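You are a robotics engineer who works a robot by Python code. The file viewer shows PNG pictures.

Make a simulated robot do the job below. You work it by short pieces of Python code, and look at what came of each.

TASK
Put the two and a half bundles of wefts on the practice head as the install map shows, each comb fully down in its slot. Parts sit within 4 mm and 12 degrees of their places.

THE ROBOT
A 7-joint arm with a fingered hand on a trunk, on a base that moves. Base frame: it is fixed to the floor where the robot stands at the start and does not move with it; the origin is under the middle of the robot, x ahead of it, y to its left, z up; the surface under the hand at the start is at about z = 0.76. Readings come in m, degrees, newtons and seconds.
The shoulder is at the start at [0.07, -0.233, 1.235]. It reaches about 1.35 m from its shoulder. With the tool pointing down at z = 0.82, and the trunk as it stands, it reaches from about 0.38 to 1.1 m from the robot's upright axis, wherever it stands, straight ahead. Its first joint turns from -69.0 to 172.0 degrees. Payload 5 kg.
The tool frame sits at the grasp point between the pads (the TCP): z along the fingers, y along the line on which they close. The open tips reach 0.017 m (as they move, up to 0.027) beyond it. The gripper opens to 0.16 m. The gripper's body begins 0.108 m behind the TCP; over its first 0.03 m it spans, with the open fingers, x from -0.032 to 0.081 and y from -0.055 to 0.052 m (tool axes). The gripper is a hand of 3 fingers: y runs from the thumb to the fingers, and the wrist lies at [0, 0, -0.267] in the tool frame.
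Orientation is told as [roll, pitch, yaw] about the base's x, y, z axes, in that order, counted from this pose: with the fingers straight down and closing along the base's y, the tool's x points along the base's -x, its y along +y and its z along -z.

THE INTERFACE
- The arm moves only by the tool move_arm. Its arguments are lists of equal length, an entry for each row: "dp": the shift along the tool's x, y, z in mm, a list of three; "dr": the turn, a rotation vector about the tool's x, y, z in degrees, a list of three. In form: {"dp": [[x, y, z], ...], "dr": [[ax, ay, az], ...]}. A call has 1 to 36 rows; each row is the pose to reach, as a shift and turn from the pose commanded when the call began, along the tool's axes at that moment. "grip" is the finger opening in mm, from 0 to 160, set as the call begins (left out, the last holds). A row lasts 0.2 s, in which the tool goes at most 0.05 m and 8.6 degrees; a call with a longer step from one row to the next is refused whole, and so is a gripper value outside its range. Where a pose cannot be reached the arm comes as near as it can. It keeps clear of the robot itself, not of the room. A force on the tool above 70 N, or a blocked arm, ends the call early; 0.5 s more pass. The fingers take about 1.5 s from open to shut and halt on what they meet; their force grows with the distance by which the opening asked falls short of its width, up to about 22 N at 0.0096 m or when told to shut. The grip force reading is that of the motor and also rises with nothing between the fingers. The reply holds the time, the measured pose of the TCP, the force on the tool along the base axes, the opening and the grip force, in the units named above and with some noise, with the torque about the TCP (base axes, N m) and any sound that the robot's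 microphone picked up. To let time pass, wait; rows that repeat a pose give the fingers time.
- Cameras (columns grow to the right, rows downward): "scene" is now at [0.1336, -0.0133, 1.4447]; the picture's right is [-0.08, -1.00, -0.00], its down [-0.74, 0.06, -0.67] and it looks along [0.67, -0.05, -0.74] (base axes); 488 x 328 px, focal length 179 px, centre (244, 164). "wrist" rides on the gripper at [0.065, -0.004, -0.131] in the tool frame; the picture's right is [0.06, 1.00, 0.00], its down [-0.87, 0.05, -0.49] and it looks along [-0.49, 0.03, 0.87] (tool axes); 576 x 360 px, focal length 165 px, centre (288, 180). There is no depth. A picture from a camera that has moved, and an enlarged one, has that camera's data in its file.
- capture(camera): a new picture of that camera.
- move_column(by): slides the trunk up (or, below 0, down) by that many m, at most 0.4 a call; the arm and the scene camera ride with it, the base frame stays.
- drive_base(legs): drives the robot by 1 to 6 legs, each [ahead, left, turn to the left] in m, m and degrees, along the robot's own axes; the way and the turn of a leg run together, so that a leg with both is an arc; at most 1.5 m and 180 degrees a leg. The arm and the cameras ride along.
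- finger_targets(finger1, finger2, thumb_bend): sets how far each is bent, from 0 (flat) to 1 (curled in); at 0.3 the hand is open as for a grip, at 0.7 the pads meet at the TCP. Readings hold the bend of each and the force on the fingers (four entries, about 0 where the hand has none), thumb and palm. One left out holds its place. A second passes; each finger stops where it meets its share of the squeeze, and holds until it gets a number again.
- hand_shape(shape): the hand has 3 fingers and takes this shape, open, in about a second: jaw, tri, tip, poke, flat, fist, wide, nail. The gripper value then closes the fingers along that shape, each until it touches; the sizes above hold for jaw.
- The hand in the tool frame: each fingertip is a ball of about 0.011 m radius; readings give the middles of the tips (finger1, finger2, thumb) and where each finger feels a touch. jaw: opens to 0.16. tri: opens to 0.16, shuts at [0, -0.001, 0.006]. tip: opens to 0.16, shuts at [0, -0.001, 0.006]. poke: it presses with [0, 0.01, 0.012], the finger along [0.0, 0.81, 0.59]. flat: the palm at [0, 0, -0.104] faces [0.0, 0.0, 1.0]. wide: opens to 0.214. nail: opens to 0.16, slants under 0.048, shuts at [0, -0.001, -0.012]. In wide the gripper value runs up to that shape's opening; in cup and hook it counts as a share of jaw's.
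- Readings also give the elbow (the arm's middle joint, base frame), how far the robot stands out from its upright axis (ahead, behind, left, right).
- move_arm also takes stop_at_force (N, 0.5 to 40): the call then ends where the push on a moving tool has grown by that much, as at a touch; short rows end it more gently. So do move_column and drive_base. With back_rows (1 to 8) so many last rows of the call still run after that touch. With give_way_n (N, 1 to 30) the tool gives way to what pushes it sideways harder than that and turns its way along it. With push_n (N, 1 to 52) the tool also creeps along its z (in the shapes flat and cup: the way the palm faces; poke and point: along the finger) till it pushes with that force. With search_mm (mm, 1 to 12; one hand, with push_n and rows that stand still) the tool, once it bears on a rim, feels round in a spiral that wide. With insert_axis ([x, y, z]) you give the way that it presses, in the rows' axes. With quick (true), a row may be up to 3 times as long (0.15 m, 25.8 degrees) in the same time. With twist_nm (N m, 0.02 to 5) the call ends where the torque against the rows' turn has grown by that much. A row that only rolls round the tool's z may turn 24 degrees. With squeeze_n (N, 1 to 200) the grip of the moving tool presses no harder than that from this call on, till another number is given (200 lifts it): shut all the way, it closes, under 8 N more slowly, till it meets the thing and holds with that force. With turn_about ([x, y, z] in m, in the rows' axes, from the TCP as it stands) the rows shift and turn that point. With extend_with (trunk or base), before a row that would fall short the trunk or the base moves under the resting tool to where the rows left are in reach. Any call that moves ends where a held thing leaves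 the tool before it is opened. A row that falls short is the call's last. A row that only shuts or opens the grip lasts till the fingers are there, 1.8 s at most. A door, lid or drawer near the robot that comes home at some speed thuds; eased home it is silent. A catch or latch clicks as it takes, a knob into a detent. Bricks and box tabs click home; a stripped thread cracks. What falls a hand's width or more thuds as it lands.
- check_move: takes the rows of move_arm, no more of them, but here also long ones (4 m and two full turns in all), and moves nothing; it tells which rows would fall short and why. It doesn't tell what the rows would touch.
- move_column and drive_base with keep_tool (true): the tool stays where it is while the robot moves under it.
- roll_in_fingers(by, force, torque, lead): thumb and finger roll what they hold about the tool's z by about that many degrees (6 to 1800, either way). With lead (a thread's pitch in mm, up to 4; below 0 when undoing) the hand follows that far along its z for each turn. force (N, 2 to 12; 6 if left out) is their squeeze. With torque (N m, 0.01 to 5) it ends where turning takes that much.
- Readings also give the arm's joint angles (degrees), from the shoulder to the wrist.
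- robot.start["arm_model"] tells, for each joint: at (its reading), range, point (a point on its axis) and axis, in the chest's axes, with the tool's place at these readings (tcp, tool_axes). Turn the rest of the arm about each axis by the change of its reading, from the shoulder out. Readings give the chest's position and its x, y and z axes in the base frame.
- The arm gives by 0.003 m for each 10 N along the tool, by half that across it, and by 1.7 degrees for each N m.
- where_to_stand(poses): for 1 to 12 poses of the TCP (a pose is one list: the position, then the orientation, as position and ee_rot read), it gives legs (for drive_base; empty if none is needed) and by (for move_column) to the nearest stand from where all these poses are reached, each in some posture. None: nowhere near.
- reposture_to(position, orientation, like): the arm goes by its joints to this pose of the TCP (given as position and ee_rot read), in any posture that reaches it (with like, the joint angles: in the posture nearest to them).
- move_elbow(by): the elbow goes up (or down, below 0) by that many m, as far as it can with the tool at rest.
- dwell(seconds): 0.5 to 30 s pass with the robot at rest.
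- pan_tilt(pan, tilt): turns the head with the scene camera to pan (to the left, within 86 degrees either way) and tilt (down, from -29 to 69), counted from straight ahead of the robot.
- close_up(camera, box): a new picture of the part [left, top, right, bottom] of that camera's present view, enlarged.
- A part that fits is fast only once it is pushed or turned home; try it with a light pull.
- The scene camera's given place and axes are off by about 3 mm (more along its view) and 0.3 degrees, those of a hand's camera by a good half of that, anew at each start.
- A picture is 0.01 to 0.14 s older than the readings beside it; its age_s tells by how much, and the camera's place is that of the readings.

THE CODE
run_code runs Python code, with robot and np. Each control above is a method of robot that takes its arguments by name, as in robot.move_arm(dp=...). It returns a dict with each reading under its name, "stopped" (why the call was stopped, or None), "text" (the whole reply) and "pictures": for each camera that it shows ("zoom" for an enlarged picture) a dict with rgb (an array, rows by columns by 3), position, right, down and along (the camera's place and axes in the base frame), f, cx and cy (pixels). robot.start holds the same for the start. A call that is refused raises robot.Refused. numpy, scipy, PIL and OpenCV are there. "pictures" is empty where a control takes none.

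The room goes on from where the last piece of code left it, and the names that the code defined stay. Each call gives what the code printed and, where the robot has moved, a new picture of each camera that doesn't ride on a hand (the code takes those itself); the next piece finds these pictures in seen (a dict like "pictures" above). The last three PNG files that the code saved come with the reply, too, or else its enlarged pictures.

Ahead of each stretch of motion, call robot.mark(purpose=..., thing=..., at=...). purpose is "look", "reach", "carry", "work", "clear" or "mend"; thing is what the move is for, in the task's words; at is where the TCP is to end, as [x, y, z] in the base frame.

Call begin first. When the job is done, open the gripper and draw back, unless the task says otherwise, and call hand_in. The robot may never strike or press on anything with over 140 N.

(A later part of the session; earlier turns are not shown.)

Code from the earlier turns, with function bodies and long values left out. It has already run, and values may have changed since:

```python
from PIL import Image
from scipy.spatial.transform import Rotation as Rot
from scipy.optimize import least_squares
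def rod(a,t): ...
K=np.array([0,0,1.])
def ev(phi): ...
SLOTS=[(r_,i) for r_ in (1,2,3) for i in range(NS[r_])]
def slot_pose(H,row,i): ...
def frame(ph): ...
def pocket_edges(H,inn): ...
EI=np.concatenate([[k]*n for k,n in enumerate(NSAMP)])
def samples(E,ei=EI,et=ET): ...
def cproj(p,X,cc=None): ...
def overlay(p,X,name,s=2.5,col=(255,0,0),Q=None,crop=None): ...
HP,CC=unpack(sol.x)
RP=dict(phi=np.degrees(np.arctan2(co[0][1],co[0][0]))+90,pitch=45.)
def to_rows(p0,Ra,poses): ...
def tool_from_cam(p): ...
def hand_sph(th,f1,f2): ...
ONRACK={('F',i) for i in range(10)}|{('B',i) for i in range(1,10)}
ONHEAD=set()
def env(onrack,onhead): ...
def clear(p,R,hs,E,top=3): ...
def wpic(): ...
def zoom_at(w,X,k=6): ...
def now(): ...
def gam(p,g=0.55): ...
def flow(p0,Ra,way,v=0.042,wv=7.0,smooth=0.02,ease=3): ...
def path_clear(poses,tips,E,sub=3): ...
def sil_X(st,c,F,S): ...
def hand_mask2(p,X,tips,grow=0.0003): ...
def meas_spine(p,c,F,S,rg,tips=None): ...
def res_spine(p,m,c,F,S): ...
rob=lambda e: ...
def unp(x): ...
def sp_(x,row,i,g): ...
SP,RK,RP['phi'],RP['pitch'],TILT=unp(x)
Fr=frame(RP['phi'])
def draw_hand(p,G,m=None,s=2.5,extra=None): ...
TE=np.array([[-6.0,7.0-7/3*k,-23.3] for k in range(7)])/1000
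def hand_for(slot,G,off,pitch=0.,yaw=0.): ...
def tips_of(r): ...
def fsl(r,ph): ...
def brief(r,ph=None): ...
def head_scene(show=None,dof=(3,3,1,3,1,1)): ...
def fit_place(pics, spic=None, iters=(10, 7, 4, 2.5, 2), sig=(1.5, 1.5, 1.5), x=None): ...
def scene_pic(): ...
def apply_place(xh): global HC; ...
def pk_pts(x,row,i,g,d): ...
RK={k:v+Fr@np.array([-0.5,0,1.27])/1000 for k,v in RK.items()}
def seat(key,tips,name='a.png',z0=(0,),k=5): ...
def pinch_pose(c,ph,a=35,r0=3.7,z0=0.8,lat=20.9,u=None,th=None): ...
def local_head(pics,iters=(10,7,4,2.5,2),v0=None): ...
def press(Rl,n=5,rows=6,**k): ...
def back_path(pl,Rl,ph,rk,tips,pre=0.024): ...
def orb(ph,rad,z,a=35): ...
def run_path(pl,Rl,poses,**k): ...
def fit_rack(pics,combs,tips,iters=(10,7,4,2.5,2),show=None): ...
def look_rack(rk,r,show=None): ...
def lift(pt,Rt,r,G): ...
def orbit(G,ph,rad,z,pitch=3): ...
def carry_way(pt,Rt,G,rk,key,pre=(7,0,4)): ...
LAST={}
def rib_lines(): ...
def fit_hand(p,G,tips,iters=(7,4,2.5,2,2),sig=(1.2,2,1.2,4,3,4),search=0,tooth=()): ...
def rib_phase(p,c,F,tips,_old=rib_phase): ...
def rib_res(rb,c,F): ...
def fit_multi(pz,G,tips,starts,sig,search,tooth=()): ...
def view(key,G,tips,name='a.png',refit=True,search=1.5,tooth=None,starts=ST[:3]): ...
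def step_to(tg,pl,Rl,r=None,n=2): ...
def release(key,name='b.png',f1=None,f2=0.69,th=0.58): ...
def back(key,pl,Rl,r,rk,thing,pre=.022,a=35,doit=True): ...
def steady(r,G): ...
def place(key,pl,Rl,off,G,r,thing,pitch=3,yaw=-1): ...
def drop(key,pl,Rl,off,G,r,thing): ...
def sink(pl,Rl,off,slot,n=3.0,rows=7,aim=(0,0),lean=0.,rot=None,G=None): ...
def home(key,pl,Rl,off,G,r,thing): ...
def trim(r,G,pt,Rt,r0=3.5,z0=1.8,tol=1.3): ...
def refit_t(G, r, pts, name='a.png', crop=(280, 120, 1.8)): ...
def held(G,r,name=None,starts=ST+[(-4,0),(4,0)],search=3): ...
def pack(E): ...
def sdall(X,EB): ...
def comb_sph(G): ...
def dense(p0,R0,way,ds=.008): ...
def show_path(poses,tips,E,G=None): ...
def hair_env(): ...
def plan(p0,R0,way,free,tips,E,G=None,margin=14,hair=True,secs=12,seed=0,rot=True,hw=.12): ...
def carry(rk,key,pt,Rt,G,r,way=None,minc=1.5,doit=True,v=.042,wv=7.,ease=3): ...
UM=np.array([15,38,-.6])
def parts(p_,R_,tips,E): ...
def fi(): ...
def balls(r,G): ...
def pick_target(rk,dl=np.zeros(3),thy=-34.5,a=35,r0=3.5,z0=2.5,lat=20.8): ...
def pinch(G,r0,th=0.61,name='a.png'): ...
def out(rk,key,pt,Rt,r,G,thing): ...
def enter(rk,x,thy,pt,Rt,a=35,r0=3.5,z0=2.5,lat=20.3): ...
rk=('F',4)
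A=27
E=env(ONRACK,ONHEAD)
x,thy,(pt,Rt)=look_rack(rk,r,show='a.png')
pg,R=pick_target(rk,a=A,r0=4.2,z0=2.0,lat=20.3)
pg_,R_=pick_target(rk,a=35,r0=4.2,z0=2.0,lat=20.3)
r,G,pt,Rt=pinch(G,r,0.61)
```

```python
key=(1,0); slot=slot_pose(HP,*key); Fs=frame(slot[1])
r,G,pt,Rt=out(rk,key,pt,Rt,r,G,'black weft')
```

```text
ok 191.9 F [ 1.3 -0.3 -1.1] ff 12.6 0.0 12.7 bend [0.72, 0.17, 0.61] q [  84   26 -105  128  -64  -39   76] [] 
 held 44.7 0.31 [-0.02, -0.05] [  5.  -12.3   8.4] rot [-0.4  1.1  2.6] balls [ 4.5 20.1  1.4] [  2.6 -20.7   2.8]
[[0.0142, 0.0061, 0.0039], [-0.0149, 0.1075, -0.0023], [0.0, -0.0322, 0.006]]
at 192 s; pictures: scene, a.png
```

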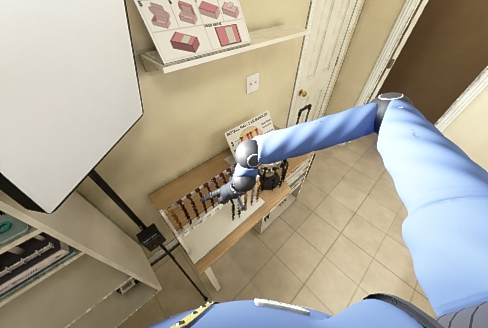

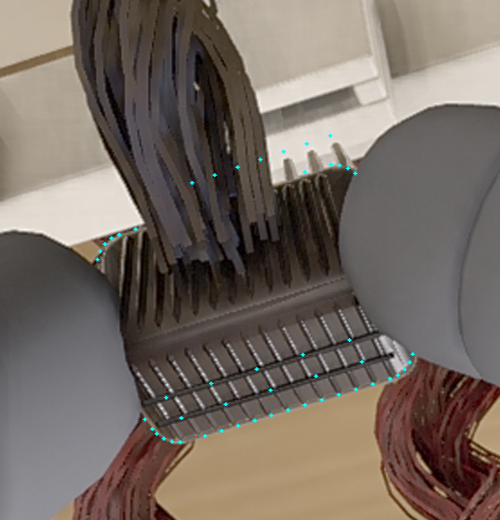

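```python
G=refit_t(G,r,[(6,335,145),(5,311,152),(4,286,159)])
E=env(ONRACK,ONHEAD);tp=tips_of(r)
for o,pi in (((7,0,4),3),((0,0,2),3),((0,0,2),5),((0,0,-6),3),((0,0,-16.3),3),((0,0,-16.3),1)):
    print(o,pi,parts(*hand_for(slot,G,o,pi,-1),tp,E))
z=slot[0][2];pre=hand_for(slot,G,(7,0,4),3.5)
def at_rack(G,xyz,ph,pitch=3): return hand_for((RK['F']+Fr@np.array(xyz)/1000,ph),G,(0,0,0),pitch)
way=[(pt+Fr@np.array([.035,.018,.012]),Rt),at_rack(G,(50,-50,35),175),at_rack(G,(20,50,40),140),at_rack(G,(-45,65,15),115),pre]
way=plan(pt,Rt,way,[0,1,2,3],tp,E,G,secs=30)
poses=carry(rk,key,pt,Rt,G,r,way=way,doit=False,v=.036,wv=6.5,ease=4);show_path(poses,tp,E,G)
```

```text
refit 41.1 0.74 [-0.0, -0.06] [  4.8 -12.2   8.7] [-0.5  3.   2.9] [array([ 4.8, 20.1,  1.7]), array([  2.7, -20.7,   3.1])]
(7, 0, 4) 3 {'thumb': (9.9, 'pocket2.1'), 'f1': (7.1, 'pocket2.0'), 'f2': (13.6, 'head'), 'body': (58.4, 'spineB1'), 'cam': (28.6, 'spineB1')}
(0, 0, 2) 3 {'thumb': (5.7, 'head'), 'f1': (0.9, 'pocket2.0'), 'f2': (10.7, 'head'), 'body': (52.9, 'pocket3.0'), 'cam': (26.8, 'spineB1')}
(0, 0, 2) 5 {'thumb': (6.6, 'head'), 'f1': (2.3, 'pocket2.0'), 'f2': (11.8, 'head'), 'body': (55.2, 'rpB0'), 'cam': (22.1, 'spineB1')}
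(0, 0, -6) 3 {'thumb': (5.8, 'head'), 'f1': (2.9, 'pocket2.0'), 'f2': (9.3, 'head'), 'body': (47.3, 'pocket3.0'), 'cam': (18.9, 'spineB1')}
(0, 0, -16.3) 3 {'thumb': (4.6, 'pocket1.0'), 'f1': (4.4, 'pocket1.0'), 'f2': (7.7, 'head'), 'body': (40.7, 'rpB0'), 'cam': (8.9, 'spineB1')}
(0, 0, -16.3) 1 {'thumb': (4.4, 'pocket1.0'), 'f1': (3.9, 'head'), 'f2': (6.4, 'head'), 'body': (37.6, 'pocket3.0'), 'cam': (14.3, 'spineB1')}
 plan 851 1352 -> 643
 carry 19 ((7.8, 'f1', 'pocket2.0'), 18) every row is in reach
   [  18. -180.   35.] rad 374 (12.5, 'comb', 'rpF4')
   [  28. -170.   36.] rad 367 (13.6, 'comb', 'spineF3')
   [  36. -151.   39.] rad 351 (14.9, 'comb', 'spineF3')
   [  40. -122.   44.] rad 325 (18.3, 'comb', 'spineF3')
   [ 44. -89.  50.] rad 295 (23.6, 'comb', 'spineF2')
   [ 48. -57.  56.] rad 267 (29.5, 'comb', 'spineF1')
   [ 50. -26.  62.] rad 241 (34.8, 'comb', 'spineF1')
   [46. -0. 66.] rad 217 (32.1, 'f2', 'spineB1')
   [42. 24. 70.] rad 194 (32.3, 'f2', 'spineB1')
   [37. 49. 74.] rad 172 (45.2, 'f2', 'rpB0')
   [33. 73. 78.] rad 150 (36.8, 'f2', 'pocket3.0')
   [22. 83. 74.] rad 135 (15.9, 'f2', 'pocket3.0')
   [ 5. 80. 62.] rad 127 (15.6, 'f2', 'pocket3.0')
   [-12.  77.  51.] rad 120 (16.6, 'comb', 'pocket2.1')
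   [-29.  74.  39.] rad 116 (13.1, 'comb', 'pocket2.1')
   [-45.  72.  28.] rad 115 (11.1, 'comb', 'pocket2.1')
   [-56.  71.  21.] rad 114 (13.5, 'comb', 'pocket2.1')
   [-63.  76.  16.] rad 108 (8.0, 'comb', 'pocket1.0')
   [-66.  81.  15.] rad 104 (4.1, 'comb', 'pocket1.0')
at 193 s; pictures: scene, a.png
```

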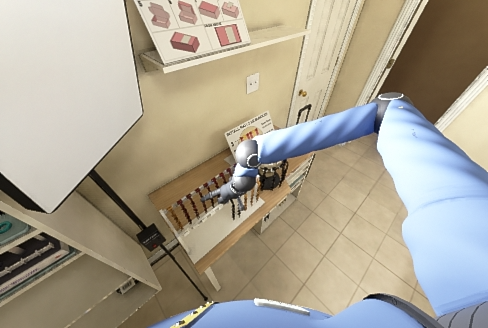

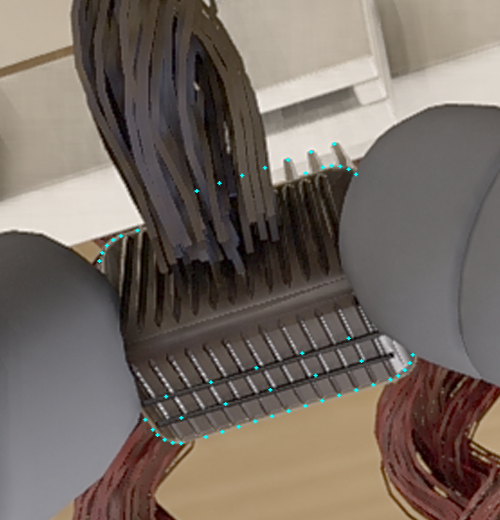

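```python
r=carry(rk,key,pt,Rt,G,r,way=way,v=.036,wv=6.5,ease=4)
pl,Rl,off,G=view(key,G,tips_of(r))
Image.fromarray(wpic()['rgb']).save('b.png')
```

```text
carry 19 ((7.8, 'f1', 'pocket2.0'), 18) every row is in reach
ok 196.9 F [-0.8 -0.1 -0.4] ff 12.6 0.0 12.6 bend [0.72, 0.17, 0.61] q [  97   11 -123   91  -78  -14  154] [] 
 tip [ 6.49 -2.91  3.7 ] rot [-1.3  3.6 -0.7] | slip [-0.4 -0.2 -0.6] [-0.9  0.  -0.6] sc 45 rb [-0.14, -0.12] | v [ 2.8 -0.4  1.4] (348, 0.32)
at 198 s; pictures: scene, a.png, b.png
```

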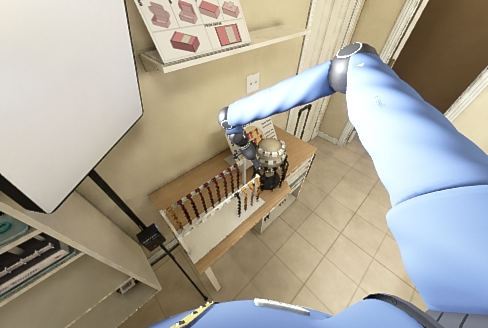

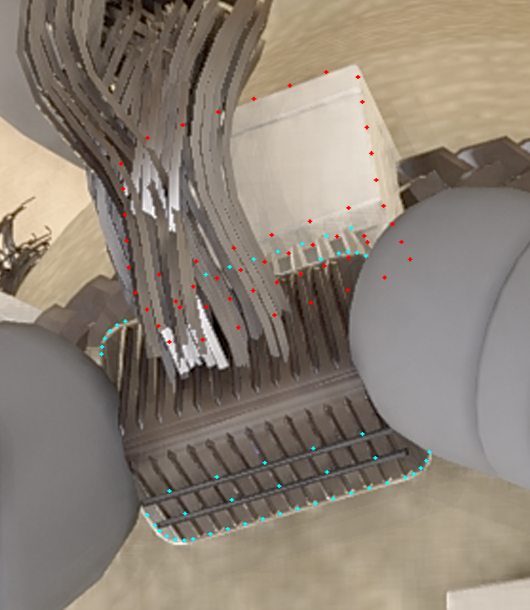

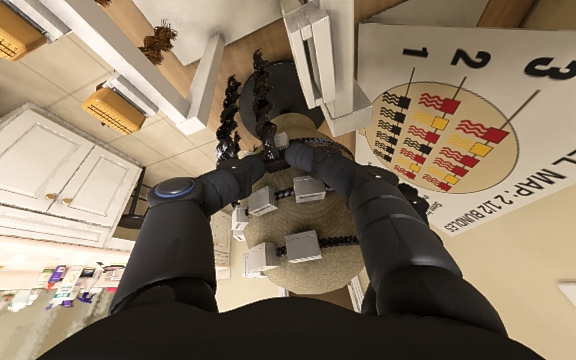

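```python
r=step_to(hand_for(slot,G,(0.2,0,2.0),5,-0.5),pl,Rl);brief(r,slot[1])
pl,Rl,off,G=view(key,G,tips_of(r))
```

```text
ok 198.8 F [-0.1  0.4 -0.4] ff 12.6 0.1 12.6 bend [0.72, 0.17, 0.61] q [  99    9 -127   91  -76  -12  155] [] 
 tip [-0.63  1.21  1.1 ] rot [ 0.   5.1 -0.5] | slip [-0.5  0.2 -0.4] [-0.1  0.4  0.1] sc 44 rb [-0.15, -0.14] | v [3.5 0.5 2. ] (308, 0.3)
at 199 s; pictures: scene, a.png
```

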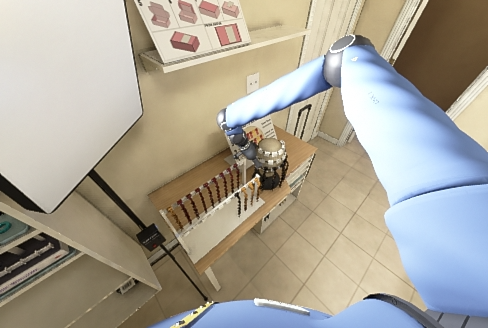

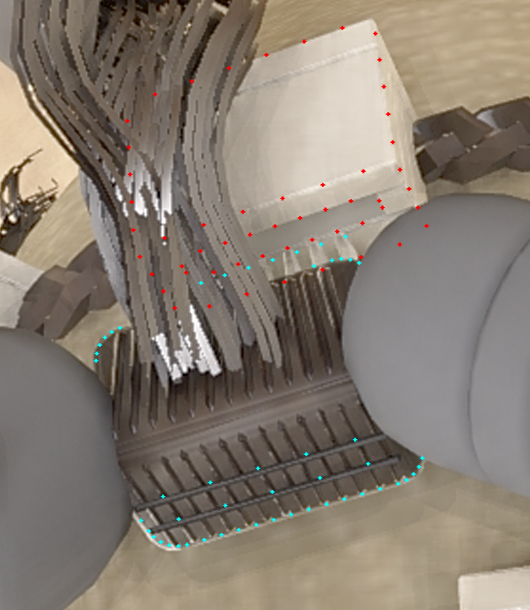

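```python
pz=LAST['pz'];pl_,Rl_,v_,n_,pt_,Rt_=LAST['a']
xx,_=samples(pocket_edges(HP,HP['in1']));X=xx[:EI.tolist().index(11)]@Fs.T+slot[0]
uv=cproj(pz,(X-pl_)@Rl_@Rt_.T+pt_)
im=Image.fromarray(pz['rgb'][90:200,270:400]).resize((1040,880),Image.BICUBIC)
from PIL import ImageDraw,ImageOps
im=ImageOps.autocontrast(im,cutoff=(20,0.2));dd=ImageDraw.Draw(im)
for u,v in uv: u=(u+.5-270)*8;v=(v+.5-90)*8;dd.ellipse([u-3,v-3,u+3,v+3],fill='red')
for t in TE: u,v=cproj(pz,pt_+Rt_@(G[0]+G[1]@t))[0];u=(u+.5-270)*8;v=(v+.5-90)*8;dd.ellipse([u-3,v-3,u+3,v+3],fill='cyan')
im.save('a.png')
```

```text
at 199 s; pictures: a.png
```

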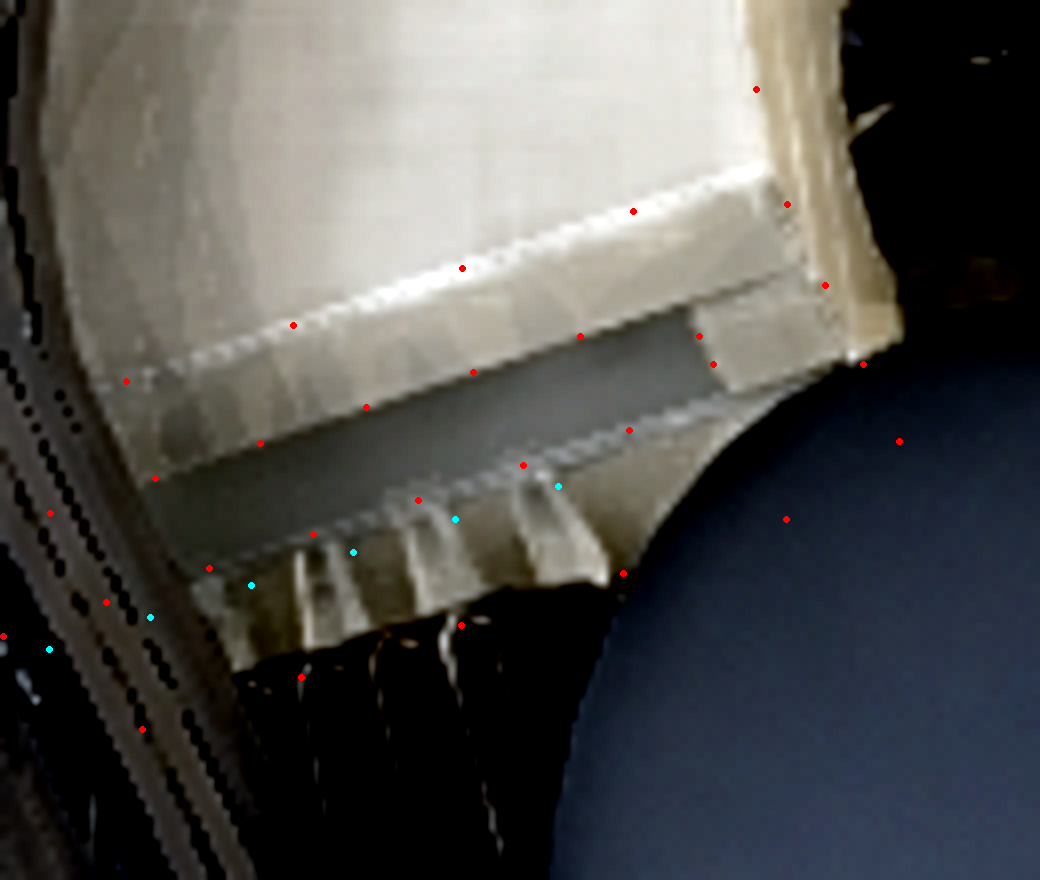

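```python
pl,Rl,off,G=view(key,G,tips_of(r),tooth=[(6,339.6,233.4)])
r,pl,Rl,off,G,ok=drop(key,pl,Rl,off,G,r,'black weft');print(ok)
```

```text
tip [-0.63  1.65  0.69] rot [ 0.6  4.3 -0.9] | slip [-0.3  0.2 -0.3] [ 0.6 -0.8 -0.4] sc 45 rb [-0.1, -0.1] | v [3.5 0.5 2. ] (308, 0.3)
ok 200.4 F [-0.   0.1  0.2] ff 12.7 0.0 12.8 bend [0.72, 0.17, 0.61] q [  98    9 -127   90  -76  -12  155] [] 
 tip [-0.72 -0.26 -4.79] rot [ 0.5  6.  -1.1] | slip [-0.2 -0.1  0.2] [-0.   1.6 -0.3] sc 49 rb [-0.05, -0.06] | v [ 3.  -0.4  1.2] (293, 0.51)
ok 204.0 F [0.4 0.3 1.7] ff 13.6 0.1 14.0 bend [0.72, 0.17, 0.61] q [  98   12 -126   90  -72  -10  150] [] 
 tip [ -1.11   0.04 -16.55] rot [0.2 2.5 0.3] | slip [-0.4  0.3  0.1] [0.1 1.3 0.4] sc 46 rb [-0.05, -0.05] | v [2.9 1.2 0.9] (223, 0.53)
 centre [ 5.93 -0.02  7.16]
True
at 204 s; pictures: scene, a.png
```

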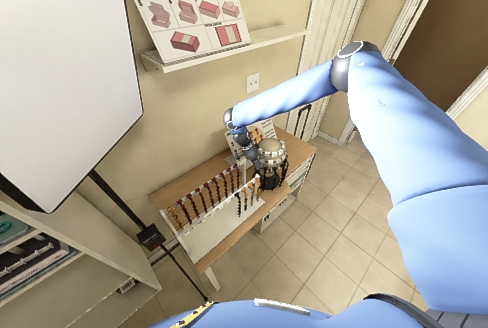

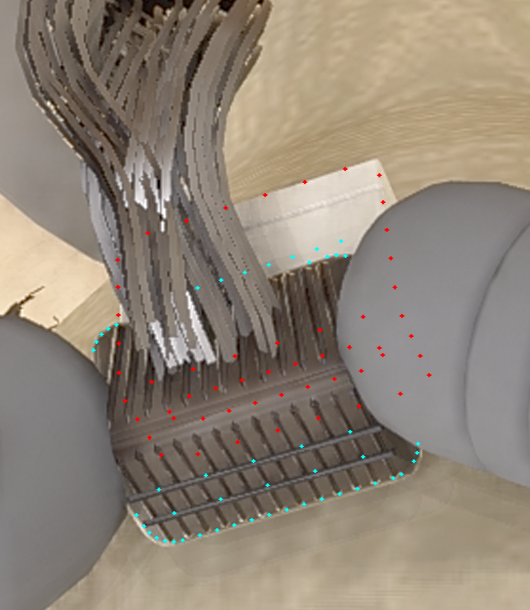

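```python
def release(key,name='a.png',f1=None,f2=0.70,th=0.597):
    slot=slot_pose(HP,*key);robot.mark(purpose='clear',thing='weft in row %d, slot %d'%(key[0],key[1]+1),at=(slot[0]+ev(slot[1])*.05+K*.035).round(4).tolist())
    r=robot.finger_targets(thumb_bend=th,**({} if f1 is None else {'finger1':f1}),**({} if f2 is None else {'finger2':f2}));brief(r,slot[1])
    pl,Rl,cs,G1=seat(key,tips_of(r),name);ONHEAD.add(key);return r,pl,Rl,cs
r,pl,Rl,cs=release(key,f1=0.69,f2=None,th=0.59);print(r['fingertips'])
```

```text
ok 205.3 F [0.1 0.2 1.2] ff 0.0 0.1 0.1 bend [0.69, 0.17, 0.59] q [  98   12 -126   90  -72  -10  150] [] 
 spine centre [ 6.5  -0.26  7.7 ] rot [-0.9  4.4  0.8] v [ 1.81 -0.59  1.14] (209, 0.52) 0.5
[[0.0145, 0.0133, 0.0054], [-0.0149, 0.1075, -0.0023], [-0.0006, -0.0344, 0.0057]]
at 205 s; pictures: scene, a.png
```

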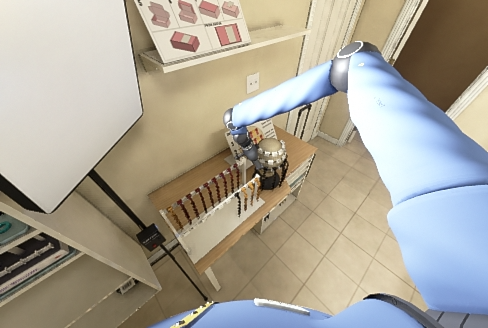

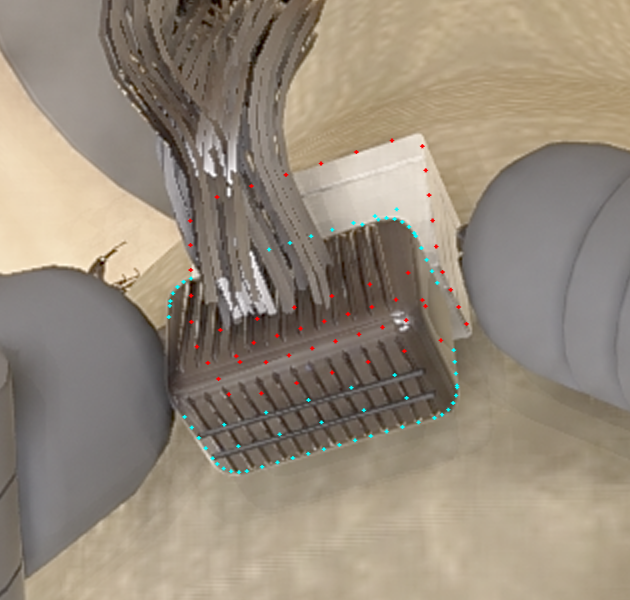

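```python
MIR=False
def nomG(a=35,u=None,thy=-29,r0=3.8,z0=2.3):
    c=np.zeros(3);p_,R_=pinch_pose(c,0,a,r0,z0,20.4,u=u,th=np.array([0,thy,4.8])/1000);return (R_.T@(c-p_),R_.T@frame(0)@rod(np.array([0,1.,0]),np.radians(1.)))
allk=[k for k in SLOTS]
for row in (2,3):
  for i in range(7 if row==2 else 6)[::-1]:
    k=(row,i);s_=slot_pose(HP,*k);E=env(ONRACK,{q for q in allk if q[0]<=row and q!=k})
    for a in (35,):
        Gn=nomG(a)
        print(k,round(s_[1]),a,'top',parts(*hand_for(s_,Gn,(0,0,2),3,-1),(-29,40,9),E))
        print('            down',parts(*hand_for(s_,Gn,(0,0,-16.3),2,-1),(-33,40,11),E))
```

```text
(2, 6) 272 35 top {'thumb': (17.7, 'head'), 'f1': (24.3, 'spine2.5'), 'f2': (10.9, 'pocket3.5'), 'body': (109.0, 'pocket3.5'), 'cam': (159.2, 'pocket3.5')}
            down {'thumb': (6.0, 'pocket2.6'), 'f1': (27.5, 'spine2.5'), 'f2': (5.1, 'pocket2.6'), 'body': (96.0, 'pocket3.5'), 'cam': (152.7, 'pocket3.5')}
(2, 5) 242 35 top {'thumb': (9.9, 'pocket3.5'), 'f1': (24.3, 'spine2.4'), 'f2': (10.9, 'pocket3.4'), 'body': (109.1, 'pocket3.4'), 'cam': (155.9, 'spine2.6')}
            down {'thumb': (5.8, 'spine2.6'), 'f1': (27.5, 'spine2.4'), 'f2': (5.1, 'pocket2.5'), 'body': (95.8, 'pocket3.5'), 'cam': (148.0, 'spine2.6')}
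(2, 4) 212 35 top {'thumb': (10.2, 'pocket3.4'), 'f1': (24.3, 'spine2.3'), 'f2': (10.8, 'pocket3.3'), 'body': (109.3, 'pocket3.3'), 'cam': (155.9, 'spine2.5')}
            down {'thumb': (5.8, 'spine2.5'), 'f1': (27.5, 'spine2.3'), 'f2': (5.1, 'pocket2.4'), 'body': (95.6, 'pocket3.4'), 'cam': (148.0, 'spine2.5')}
(2, 3) 182 35 top {'thumb': (10.5, 'pocket3.3'), 'f1': (24.3, 'spine2.2'), 'f2': (10.6, 'pocket3.2'), 'body': (109.4, 'pocket3.3'), 'cam': (155.9, 'spine2.4')}
            down {'thumb': (5.8, 'spine2.4'), 'f1': (27.5, 'spine2.2'), 'f2': (5.1, 'pocket2.3'), 'body': (95.5, 'pocket3.3'), 'cam': (148.0, 'spine2.4')}
(2, 2) 152 35 top {'thumb': (10.8, 'pocket3.2'), 'f1': (24.3, 'spine2.1'), 'f2': (10.3, 'pocket3.1'), 'body': (109.4, 'pocket3.2'), 'cam': (149.0, 'spineF0')}
            down {'thumb': (5.8, 'spine2.3'), 'f1': (27.5, 'spine2.1'), 'f2': (5.1, 'pocket2.2'), 'body': (95.5, 'pocket3.2'), 'cam': (136.9, 'spineF0')}
(2, 1) 122 35 top {'thumb': (10.9, 'pocket3.1'), 'f1': (24.3, 'spine2.0'), 'f2': (10.0, 'pocket3.0'), 'body': (81.3, 'spineB1'), 'cam': (111.0, 'spineF1')}
            down {'thumb': (5.8, 'spine2.2'), 'f1': (19.2, 'rpB0'), 'f2': (5.1, 'pocket2.1'), 'body': (67.6, 'spineB1'), 'cam': (95.4, 'spineF1')}
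(2, 0) 92 35 top {'thumb': (10.9, 'pocket3.0'), 'f1': (16.0, 'postB33'), 'f2': (17.7, 'head'), 'body': (79.8, 'spineB1'), 'cam': (56.3, 'spineB1')}
            down {'thumb': (5.8, 'spine2.1'), 'f1': (11.8, 'postB33'), 'f2': (5.1, 'pocket2.0'), 'body': (65.2, 'spineB1'), 'cam': (40.7, 'spineB1')}
(3, 5) 262 35 top {'thumb': (19.4, 'pocket3.5'), 'f1': (23.8, 'spine3.4'), 'f2': (11.0, 'spine3.4'), 'body': (122.9, 'spine3.4'), 'cam': (164.4, 'spine3.4')}
            down {'thumb': (6.0, 'pocket3.5'), 'f1': (14.9, 'spine2.5'), 'f2': (3.0, 'spine3.4'), 'body': (108.9, 'spine3.4'), 'cam': (154.0, 'spine2.6')}
(3, 4) 230 35 top {'thumb': (11.2, 'spine3.5'), 'f1': (23.8, 'spine3.3'), 'f2': (11.0, 'spine3.3'), 'body': (122.9, 'spine3.3'), 'cam': (155.3, 'spine3.5')}
            down {'thumb': (2.6, 'spine3.5'), 'f1': (15.0, 'spine2.4'), 'f2': (3.0, 'spine3.3'), 'body': (108.9, 'spine3.3'), 'cam': (147.4, 'spine3.5')}
(3, 3) 198 35 top {'thumb': (11.2, 'spine3.4'), 'f1': (23.8, 'spine3.2'), 'f2': (11.0, 'spine3.2'), 'body': (122.9, 'spine3.2'), 'cam': (155.3, 'spine3.4')}
            down {'thumb': (2.6, 'spine3.4'), 'f1': (14.9, 'spine2.3'), 'f2': (3.0, 'spine3.2'), 'body': (108.9, 'spine3.2'), 'cam': (147.4, 'spine3.4')}
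(3, 2) 166 35 top {'thumb': (11.2, 'spine3.3'), 'f1': (23.8, 'spine3.1'), 'f2': (11.0, 'spine3.1'), 'body': (122.9, 'spine3.1'), 'cam': (155.3, 'spine3.3')}
            down {'thumb': (2.6, 'spine3.3'), 'f1': (14.7, 'spine2.2'), 'f2': (3.0, 'spine3.1'), 'body': (108.9, 'spine3.1'), 'cam': (147.4, 'spine3.3')}
(3, 1) 134 35 top {'thumb': (11.2, 'spine3.2'), 'f1': (23.8, 'spine3.0'), 'f2': (11.0, 'spine3.0'), 'body': (122.9, 'spine3.0'), 'cam': (155.3, 'spine3.2')}
            down {'thumb': (2.6, 'spine3.2'), 'f1': (14.4, 'spine2.1'), 'f2': (3.0, 'spine3.0'), 'body': (108.9, 'spine3.0'), 'cam': (144.8, 'spineF0')}
(3, 0) 102 35 top {'thumb': (11.2, 'spine3.1'), 'f1': (27.8, 'spine2.0'), 'f2': (19.8, 'pocket3.0'), 'body': (116.0, 'spineB1'), 'cam': (103.2, 'spineB1')}
            down {'thumb': (2.6, 'spine3.1'), 'f1': (14.7, 'spine2.0'), 'f2': (5.1, 'pocket3.0'), 'body': (100.6, 'spineB1'), 'cam': (88.0, 'spineB1')}
at 205 s; pictures: none, as the robot has not moved
```

```python
rk=('F',3);E=env(ONRACK,ONHEAD);A=35
pg,R=pick_target(rk);ap=Fr@np.array([np.sin(np.radians(A)),0,np.cos(np.radians(A))]);pp=pg+ap*.022
p1=pl+Fs@np.array([.002,.0005,.002]);tp=tips_of(r)
Gm=nomG(27,UM)
mid=at_rack(nomG(35),(35,5,85),160)
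mid=(mid[0],Rot.from_matrix([mid[1],Rl]).mean([3,1]).as_matrix())
way=[(pl+Fs@np.array([.009,.001,.009]),Rl),(pl+Fs@np.array([.025,.001,.04]),Rl),at_rack(Gm,(-15,45,80),130),mid]
way=plan(p1,Rl,way,[1,2],tp,E,None,secs=15,margin=16)
posesA=[(p1,Rl)]+flow(p1,Rl,way,v=.04,ease=3);show_path(posesA,tp,E);print(robot.check_move(**to_rows(pl,Rl,posesA))['text'][:100])
wayB=[(pp+Fr@np.array([.022,.025,.028]),R),(pp,R)];posesB=flow(*mid,wayB,v=.04)
for t_ in ((-34,40,11),(-34,40,60),(-34,13,107),(-34,30,80)): print(t_,path_clear([mid]+posesB,t_,E),clear(*mid,hand_sph(*t_),E,1))
print(len(posesB))
```

```text
plan 831 636 -> 600
   [-62. 100.   0.] rad 85 (-0.7, 'thumb', 'spine1.0')
   [-62.  94.   6.] rad 90 (2.0, 'thumb', 'spine1.0')
   [-60.  87.  24.] rad 98 (13.4, 'f1', 'pocket2.0')
   [-49.  85.  38.] rad 101 (15.3, 'f1', 'pocket2.0')
   [-34.  84.  51.] rad 106 (20.2, 'f1', 'pocket2.1')
   [-22.  80.  62.] rad 113 (28.2, 'f1', 'pocket2.1')
   [-13.  71.  69.] rad 126 (27.4, 'f2', 'postB33')
   [-4. 62. 74.] rad 138 (25.8, 'f2', 'postB33')
   [ 5. 52. 80.] rad 151 (23.2, 'f2', 'rpB0')
   [13. 42. 86.] rad 164 (19.5, 'f2', 'spineB1')
   [22. 31. 92.] rad 177 (20.4, 'f2', 'spineB1')
   [31. 21. 98.] rad 191 (34.6, 'f2', 'spineB1')
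   [ 38.  11. 103.] rad 203 (49.3, 'f2', 'spineB2')
   [ 42.   5. 106.] rad 210 (58.5, 'f2', 'spineB2')
   [ 44.   3. 107.] rad 213 (62.2, 'f2', 'spineB2')
every row is in reach
fingertips at the last pose, as now bent (base frame): [[0.434, -0.131, 1.065]
(-34, 40, 11) ((7.6, 'thumb', 'spineF3'), 12) [(65.6, 'f1', 'spineF1')]
(-34, 40, 60) ((7.6, 'thumb', 'spineF3'), 12) [(65.6, 'f1', 'spineF1')]
(-34, 13, 107) ((7.6, 'thumb', 'spineF3'), 12) [(62.5, 'f2', 'spineB2')]
(-34, 30, 80) ((7.6, 'thumb', 'spineF3'), 12) [(71.0, 'f1', 'spineF1')]
12
at 205 s; pictures: scene
```

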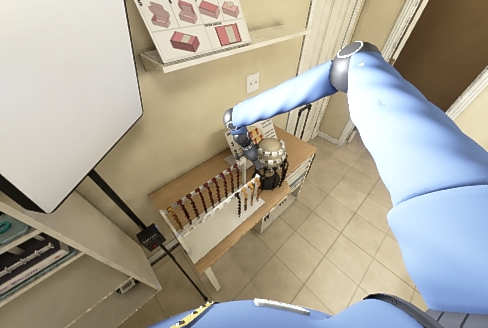

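```python
posesA=[(p_+Fs[:,1]*.001*(i<4),R_) for i,(p_,R_) in enumerate(posesA)]
r=run_path(pl,Rl,posesA);brief(r,RP['phi'])
robot.mark(purpose='reach',thing='black weft',at=pg.round(4).tolist())
r=robot.finger_targets(finger1=0.55,finger2=0.70,thumb_bend=0.597);brief(r,RP['phi'])
pn,Rn=now();r=run_path(pn,Rn,flow(pn,Rn,wayB,v=.04));brief(r,RP['phi']);print(r['fingertips'])
x,thy,(pt,Rt)=look_rack(rk,r,show='a.png')
```

```text
ok 209.3 F [0.1 0.7 1.2] ff 0.1 0.0 0.0 bend [0.69, 0.17, 0.59] q [ 109   19 -130  131  -69  -40  104] [] 
ok 210.6 F [-0.1 -0.3 -0.2] ff 0.0 0.0 0.0 bend [0.55, 0.44, 0.59] q [ 109   19 -130  131  -69  -40  104] [] 
ok 213.3 F [0.2 0.3 0.2] ff 0.0 0.0 0.1 bend [0.55, 0.7, 0.59] q [  92   32 -124  131  -35  -46   16] [] 
[[0.0153, 0.0408, 0.0064], [-0.0155, 0.011, 0.0061], [-0.0006, -0.0344, 0.0057]]
 rack [ 1.76  0.25  2.39  1.08 -0.07 -0.48 -0.52] 355 0.46 thumb [-34.5   2.4]
at 213 s; pictures: scene, a.png
```

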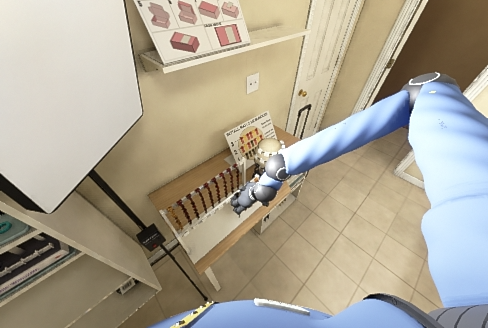

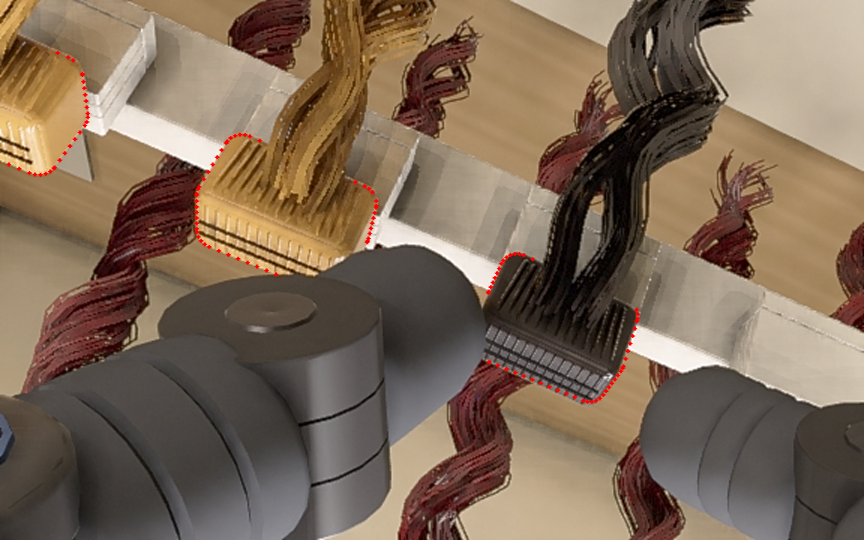

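```python
r,G,pt,Rt=enter(rk,x,thy,pt,Rt,r0=3.0,z0=2.2,lat=20.3)
```

```text
ok 214.8 F [-0.2  2.7  1.9] ff 0.0 0.0 4.2 bend [0.55, 0.7, 0.59] q [  91   31 -124  129  -33  -46   14] [] 
 held 60.9 0.4 [0.13, 0.11] [ -8.4 -14.3   8.5] rot [ 1.5  1.8 -2.1] balls [ 0.8 21.6  2. ] [  4.3 -26.1   0.9]
at 215 s; pictures: scene, a.png
```

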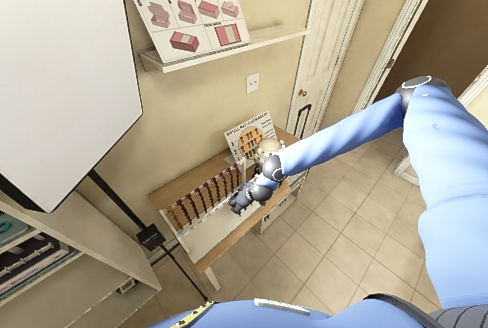

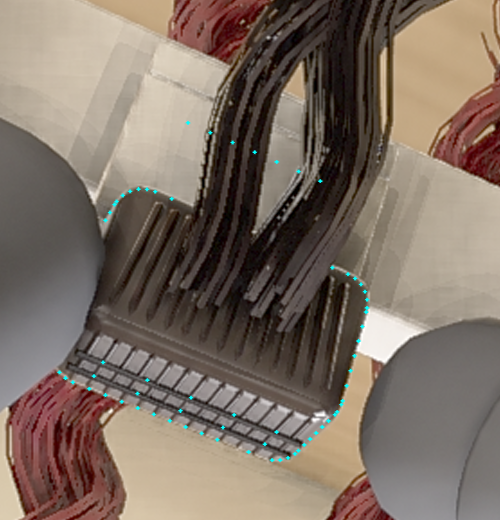

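```python
r,G,pt,Rt=pinch(G,r,0.61)
key=(2,3); slot=slot_pose(HP,*key); Fs=frame(slot[1])
b=np.array(balls(r,G));assert (np.abs(b[:,0]-2)<5).all() and (np.abs(b[:,2]-1)<4.5).all() and r['finger forces'][1]>6
r,G,pt,Rt=out(rk,key,pt,Rt,r,G,'black weft')
```

```text
ok 216.1 F [0.6 4.5 2.6] ff 0.0 12.0 18.4 bend [0.55, 0.72, 0.61] q [  91   31 -124  129  -33  -46   15] [] 
 held 42.9 0.37 [0.13, 0.11] [ -8.8 -13.1   8.9] rot [ 0.6  0.7 -2.1] balls [ 3.3 20.3  2.2] [  4.4 -20.    2.9]
ok 217.4 F [ 0.  -0.6 -1.3] ff 0.0 14.3 14.3 bend [0.55, 0.71, 0.61] q [  94   32 -124  132  -36  -45   18] [] 
 held 46.7 0.4 [0.16, 0.16] [ -8.5 -11.1   8.4] rot [ 2.8  1.1 -4.3] balls [ 2.1 20.5  2.4] [  4.1 -19.7   3. ]
[[0.0153, 0.0408, 0.0064], [-0.0149, 0.0079, 0.0051], [0.0, -0.0294, 0.0038]]
at 218 s; pictures: scene, a.png
```

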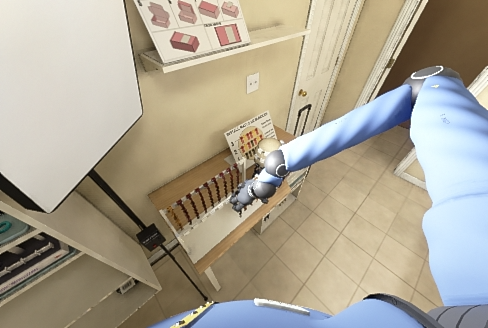

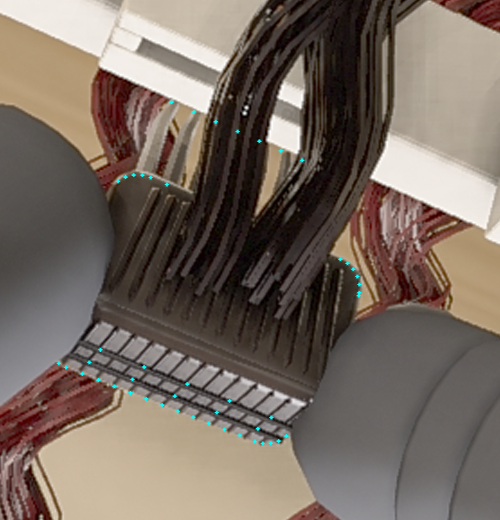

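```python
def way_to(pt,Rt,G,rk,key,r,secs=8,pre=(6,0,4)):
    slot=slot_pose(HP,*key);ph=slot[1];z=slot[0][2];Rr=HP['R%d'%key[0]]/1000;zr=(z-RK['F'][2])*1000;E=env(ONRACK,ONHEAD);way=[];free=[]
    def add(p,f=True):
        if f: free.append(len(way))
        way.append(p)
    if rk[0]=='F':
        add((pt+Fr@np.array([.032,.016,.012]),Rt))
        if ph<170:
            add(at_rack(G,(35,40,max(60,zr+20)),(ph+196)/2 if ph>130 else 150))
            if ph<125: add(at_rack(G,(-25,65,zr+15),ph+18))
    else:
        lat=((pt+Rt@G[0]-RK['F'])@Fr)[1]*1000
        add((pt+Fr@np.array([.028,.02,.008]),Rt))
        if ph>=140:   # out of the lane between the rails where the front rail's pockets are empty: hair must pass round its end
            if lat<-100: add(at_rack(G,(-62,-30,max(95,zr+12)),190))
            add(at_rack(G,(-45,50,max(85,zr+12)),165 if ph<200 else 180))
            if ph>165: add(at_rack(G,(25,68,max(75,zr+12)),min(ph,185)))
        else:
            if lat<-100: add(at_rack(G,(-62,-60,max(95,zr+12)),165))
    if ph>205: add(orbit(G,195,.155,z+.016))
    if ph>235: add(orbit(G,228,.145,z+.014))
    add(orbit(G,ph-np.clip((ph-185)*.25,-6,6),Rr+.035,z+.009),False);add(hand_for(slot,G,pre,3),False)
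    return plan(pt,Rt,way,free,tips_of(r),E,G,secs=secs)
way=way_to(pt,Rt,G,rk,key,r)
poses=carry(rk,key,pt,Rt,G,r,way=way,doit=False);show_path(poses,tips_of(r),env(ONRACK,ONHEAD),G)
r=carry(rk,key,pt,Rt,G,r,way=way,minc=6)
pl,Rl,off,G=view(key,G,tips_of(r))
```

```text
plan 383 412 -> 399
 carry 11 ((13.9, 'thumb', 'pocket3.3'), 10) every row is in reach
   [  21. -134.   38.] rad 330 (16.3, 'comb', 'rpF3')
   [  32. -117.   44.] rad 317 (13.7, 'comb', 'spineF2')
   [ 39. -83.  50.] rad 288 (19.8, 'comb', 'spineF2')
   [ 42. -43.  55.] rad 252 (25.8, 'comb', 'spineF1')
   [46. -3. 61.] rad 219 (32.0, 'comb', 'spineF0')
   [49. 38. 66.] rad 188 (43.2, 'comb', 'spineF0')
   [53. 78. 72.] rad 161 (53.4, 'thumb', 'pocket2.2')
   [ 57. 118.  77.] rad 141 (37.4, 'comb', 'pocket2.3')
   [ 56. 150.  81.] rad 128 (27.4, 'comb', 'pocket2.3')
   [ 39. 157.  78.] rad 110 (10.0, 'comb', 'pocket2.3')
   [ 32. 159.  77.] rad 102 (3.8, 'comb', 'pocket2.3')
 carry 11 ((13.9, 'thumb', 'pocket3.3'), 10) every row is in reach
ok 220.7 F [0.  0.  0.3] ff 0.0 14.5 14.4 bend [0.55, 0.71, 0.61] q [  98   56 -121  118  -30  -22   -2] [] 
 tip [ 5.18 -2.23  6.07] rot [-0.3  2.9 -0.3] | slip [-0.1 -0.2 -0.2] [-0.4 -0.3 -0.2] sc 50 rb [0.15, 0.15] | v [-0.4 -1.3  0.6] (588, 0.37)
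at 221 s; pictures: scene, a.png
```

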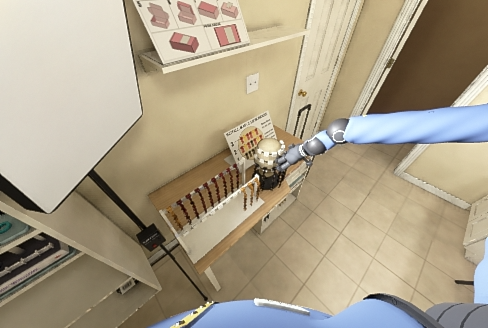

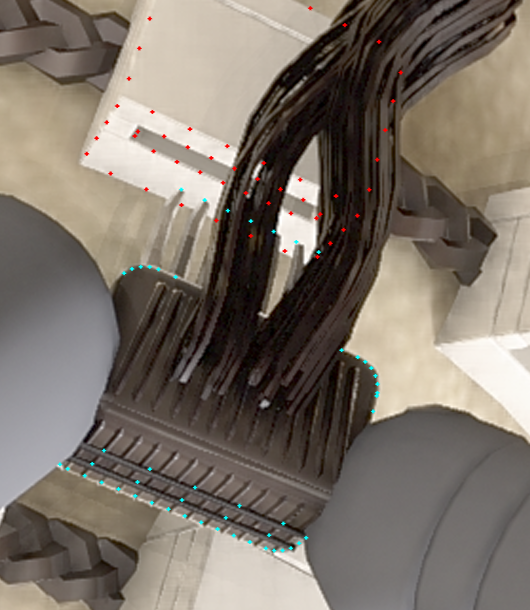

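```python
r,pl,Rl,off,G,ok=place(key,pl,Rl,off,G,r,'black weft');print(ok)
if ok: r,pl,Rl,cs=release(key,'b.png',f2=0.695)
```

```text
ok 223.3 F [-0.5 -0.6 -0.1] ff 0.1 14.4 14.5 bend [0.55, 0.71, 0.61] q [  97   56 -121  117  -30  -22   -2] [] 
 tip [0.82 1.12 2.12] rot [-0.   2.3 -0.8] | slip [0.1 0.1 0. ] [-0.2 -0.4  0. ] sc 53 rb [0.07, 0.06] | v [0.8 0.  2. ] (523, 0.34)
ok 225.0 F [-0.2 -0.2  0.2] ff 0.0 14.4 14.4 bend [0.55, 0.71, 0.61] q [  96   55 -121  116  -30  -22   -2] [] 
 tip [-0.23  0.02 -5.58] rot [ 0.6  1.4 -1.3] | slip [-0.  -0.  -0.1] [ 0.6 -0.8 -0.5] sc 54 rb [0.12, 0.11] | v [ 0.3 -0.3  0.8] (451, 0.38)
ok 228.5 F [0.8 0.4 2. ] ff 0.0 15.2 15.4 bend [0.55, 0.71, 0.61] q [  95   55 -121  115  -28  -21   -4] [] 
 tip [ -0.67   0.02 -15.98] rot [ 0.5  1.7 -0.5] | slip [-0.1 -0.2  0.2] [ 0.4  0.3 -0.4] sc 53 rb [0.01, -0.0] | v [-0.  -0.7  2.1] (472, 0.35)
 centre [ 6.03 -0.22  7.84]
True
ok 229.7 F [ 0.6 -0.3  0.8] ff 0.0 0.1 0.7 bend [0.55, 0.69, 0.61] q [  95   55 -121  115  -29  -21   -4] [] 
 spine centre [ 6.68 -0.29  7.93] rot [ 0.4  3.  -1.1] v [0.53 0.12 1.78] (451, 0.39) 0.25
at 232 s; pictures: scene, a.png, b.png
```

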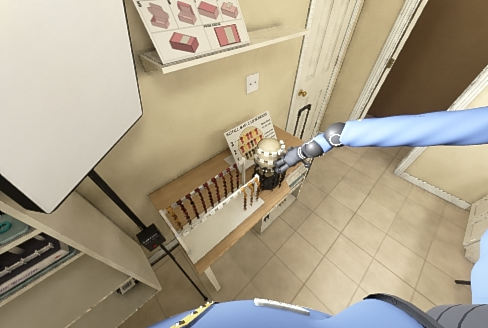

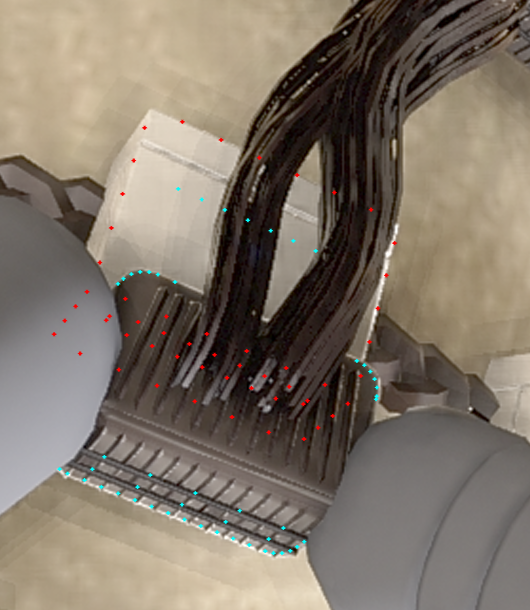

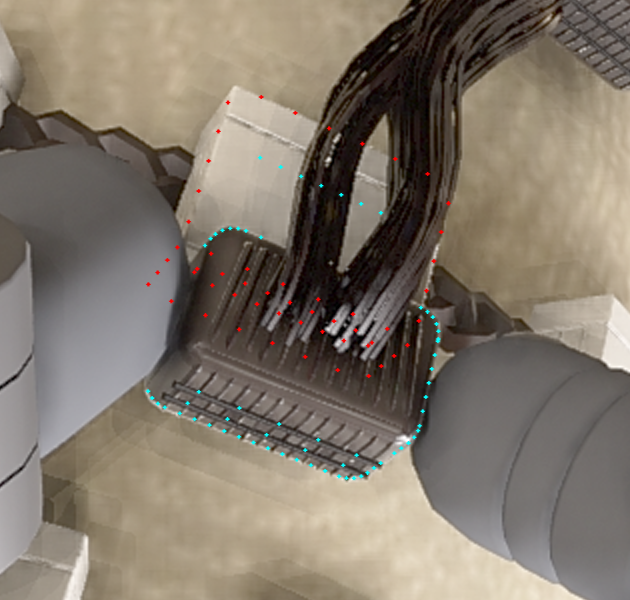

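```python
w=wpic()
ims=[gam(zoom_at(w,slot_pose(HP,*k)[0]+K*.002,6),.6)['rgb'] for k in ((1,3),(1,2),(1,4),(1,1))]
Image.fromarray(np.vstack([np.hstack(ims[:2]),np.hstack(ims[2:])])).save('a.png');Image.fromarray(w['rgb']).save('b.png')
```

```text
at 232 s; pictures: a.png, b.png
```

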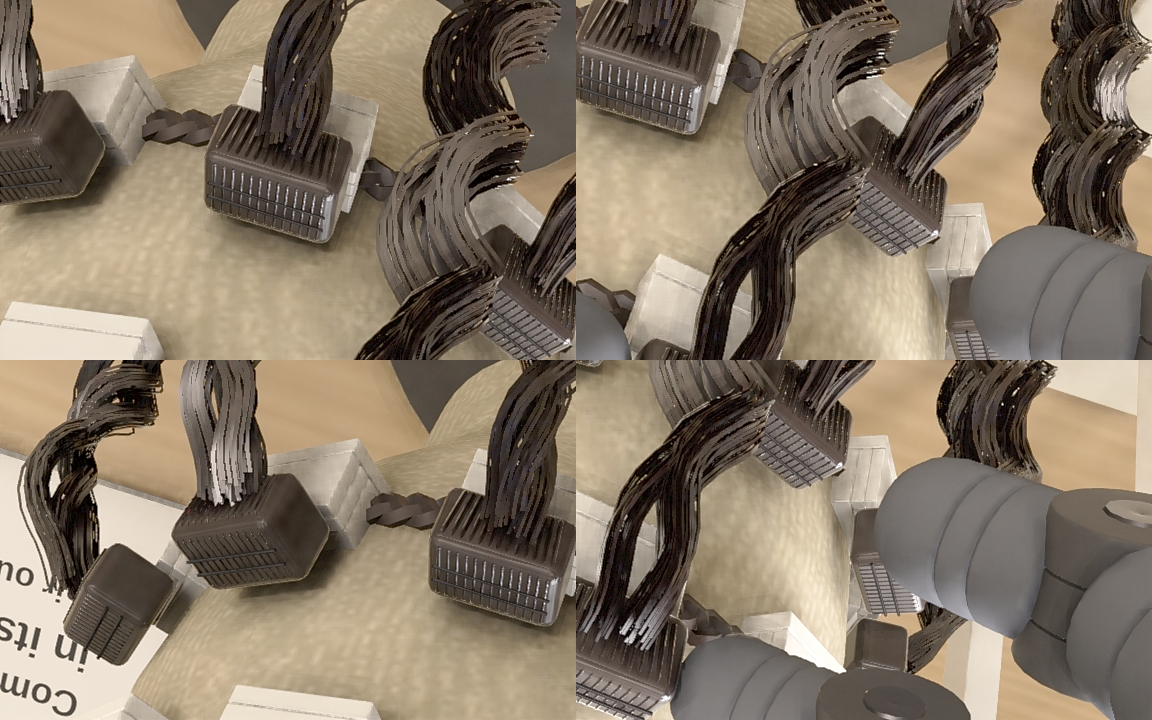

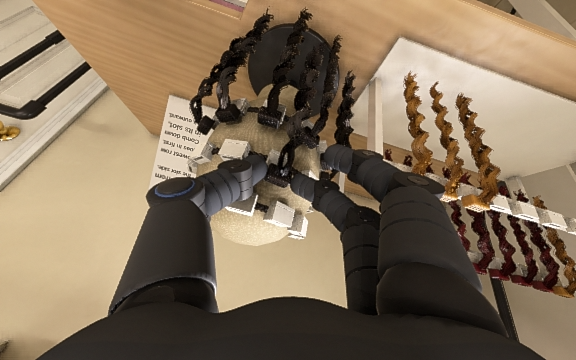

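```python
def check_seats(keys,tips,pl,Rl,name=None,k=6):
    w=wpic();pt,Rt=tool_from_cam(w);M=Rt@Rl.T;ims=[]   # map: true world -> camera's reported world
    for kk in keys:
        s_,ph_=slot_pose(HP,*kk);F_=frame(ph_)
        def pose(x): return pt+M@(s_+F_@(np.array([6.5,0,7.7])+x[:3])/1000-pl),M@F_@Rot.from_rotvec(np.array([0,3.1,0])+x[3:],degrees=True).as_matrix()
        pz=gam(zoom_at(w,pose(np.zeros(6))[0],k),.6);x=np.zeros(6)
        for rg in (8,5,3,2):
            m=meas_spine(pz,*pose(x),SP,rg,tips)
            sol=least_squares(lambda x:np.r_[rob(res_spine(pz,m,*pose(x),SP)/max(.6,rg/4))*.7,x/np.array([.3,1,3,1.5,1,2])],x,max_nfev=10);x=sol.x
        e=np.abs(res_spine(pz,m,*pose(x),SP));print(kk,(x[:3]+[6.5,0,7.7]).round(1),x[3:].round(1),len(e),(e<1).sum())
        ims.append(overlay(pz,sil_X(m[0],*pose(x),SP),None,1)[60:300,148:428])
    if name:
        while len(ims)%4: ims.append(ims[0]*0)
        Image.fromarray(np.vstack([np.hstack(ims[i:i+4]) for i in range(0,len(ims),4)])).save(name)
check_seats([(1,5),(1,4),(1,3),(1,2)],tips_of(r),pl,Rl,'a.png')
```

```text
(1, 5) [ 6.6 -0.   8. ] [ 1.1  0.  -0.7] 85 82
(1, 4) [ 6.7 -0.2  8.2] [ 0.  -0.2 -0.4] 73 62
(1, 3) [6.7 0.3 8.2] [ 0.1  1.1 -0.4] 75 66
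(1, 2) [6.3 0.3 7.8] [ 0.5  0.3 -1. ] 58 49
at 232 s; pictures: a.png
```

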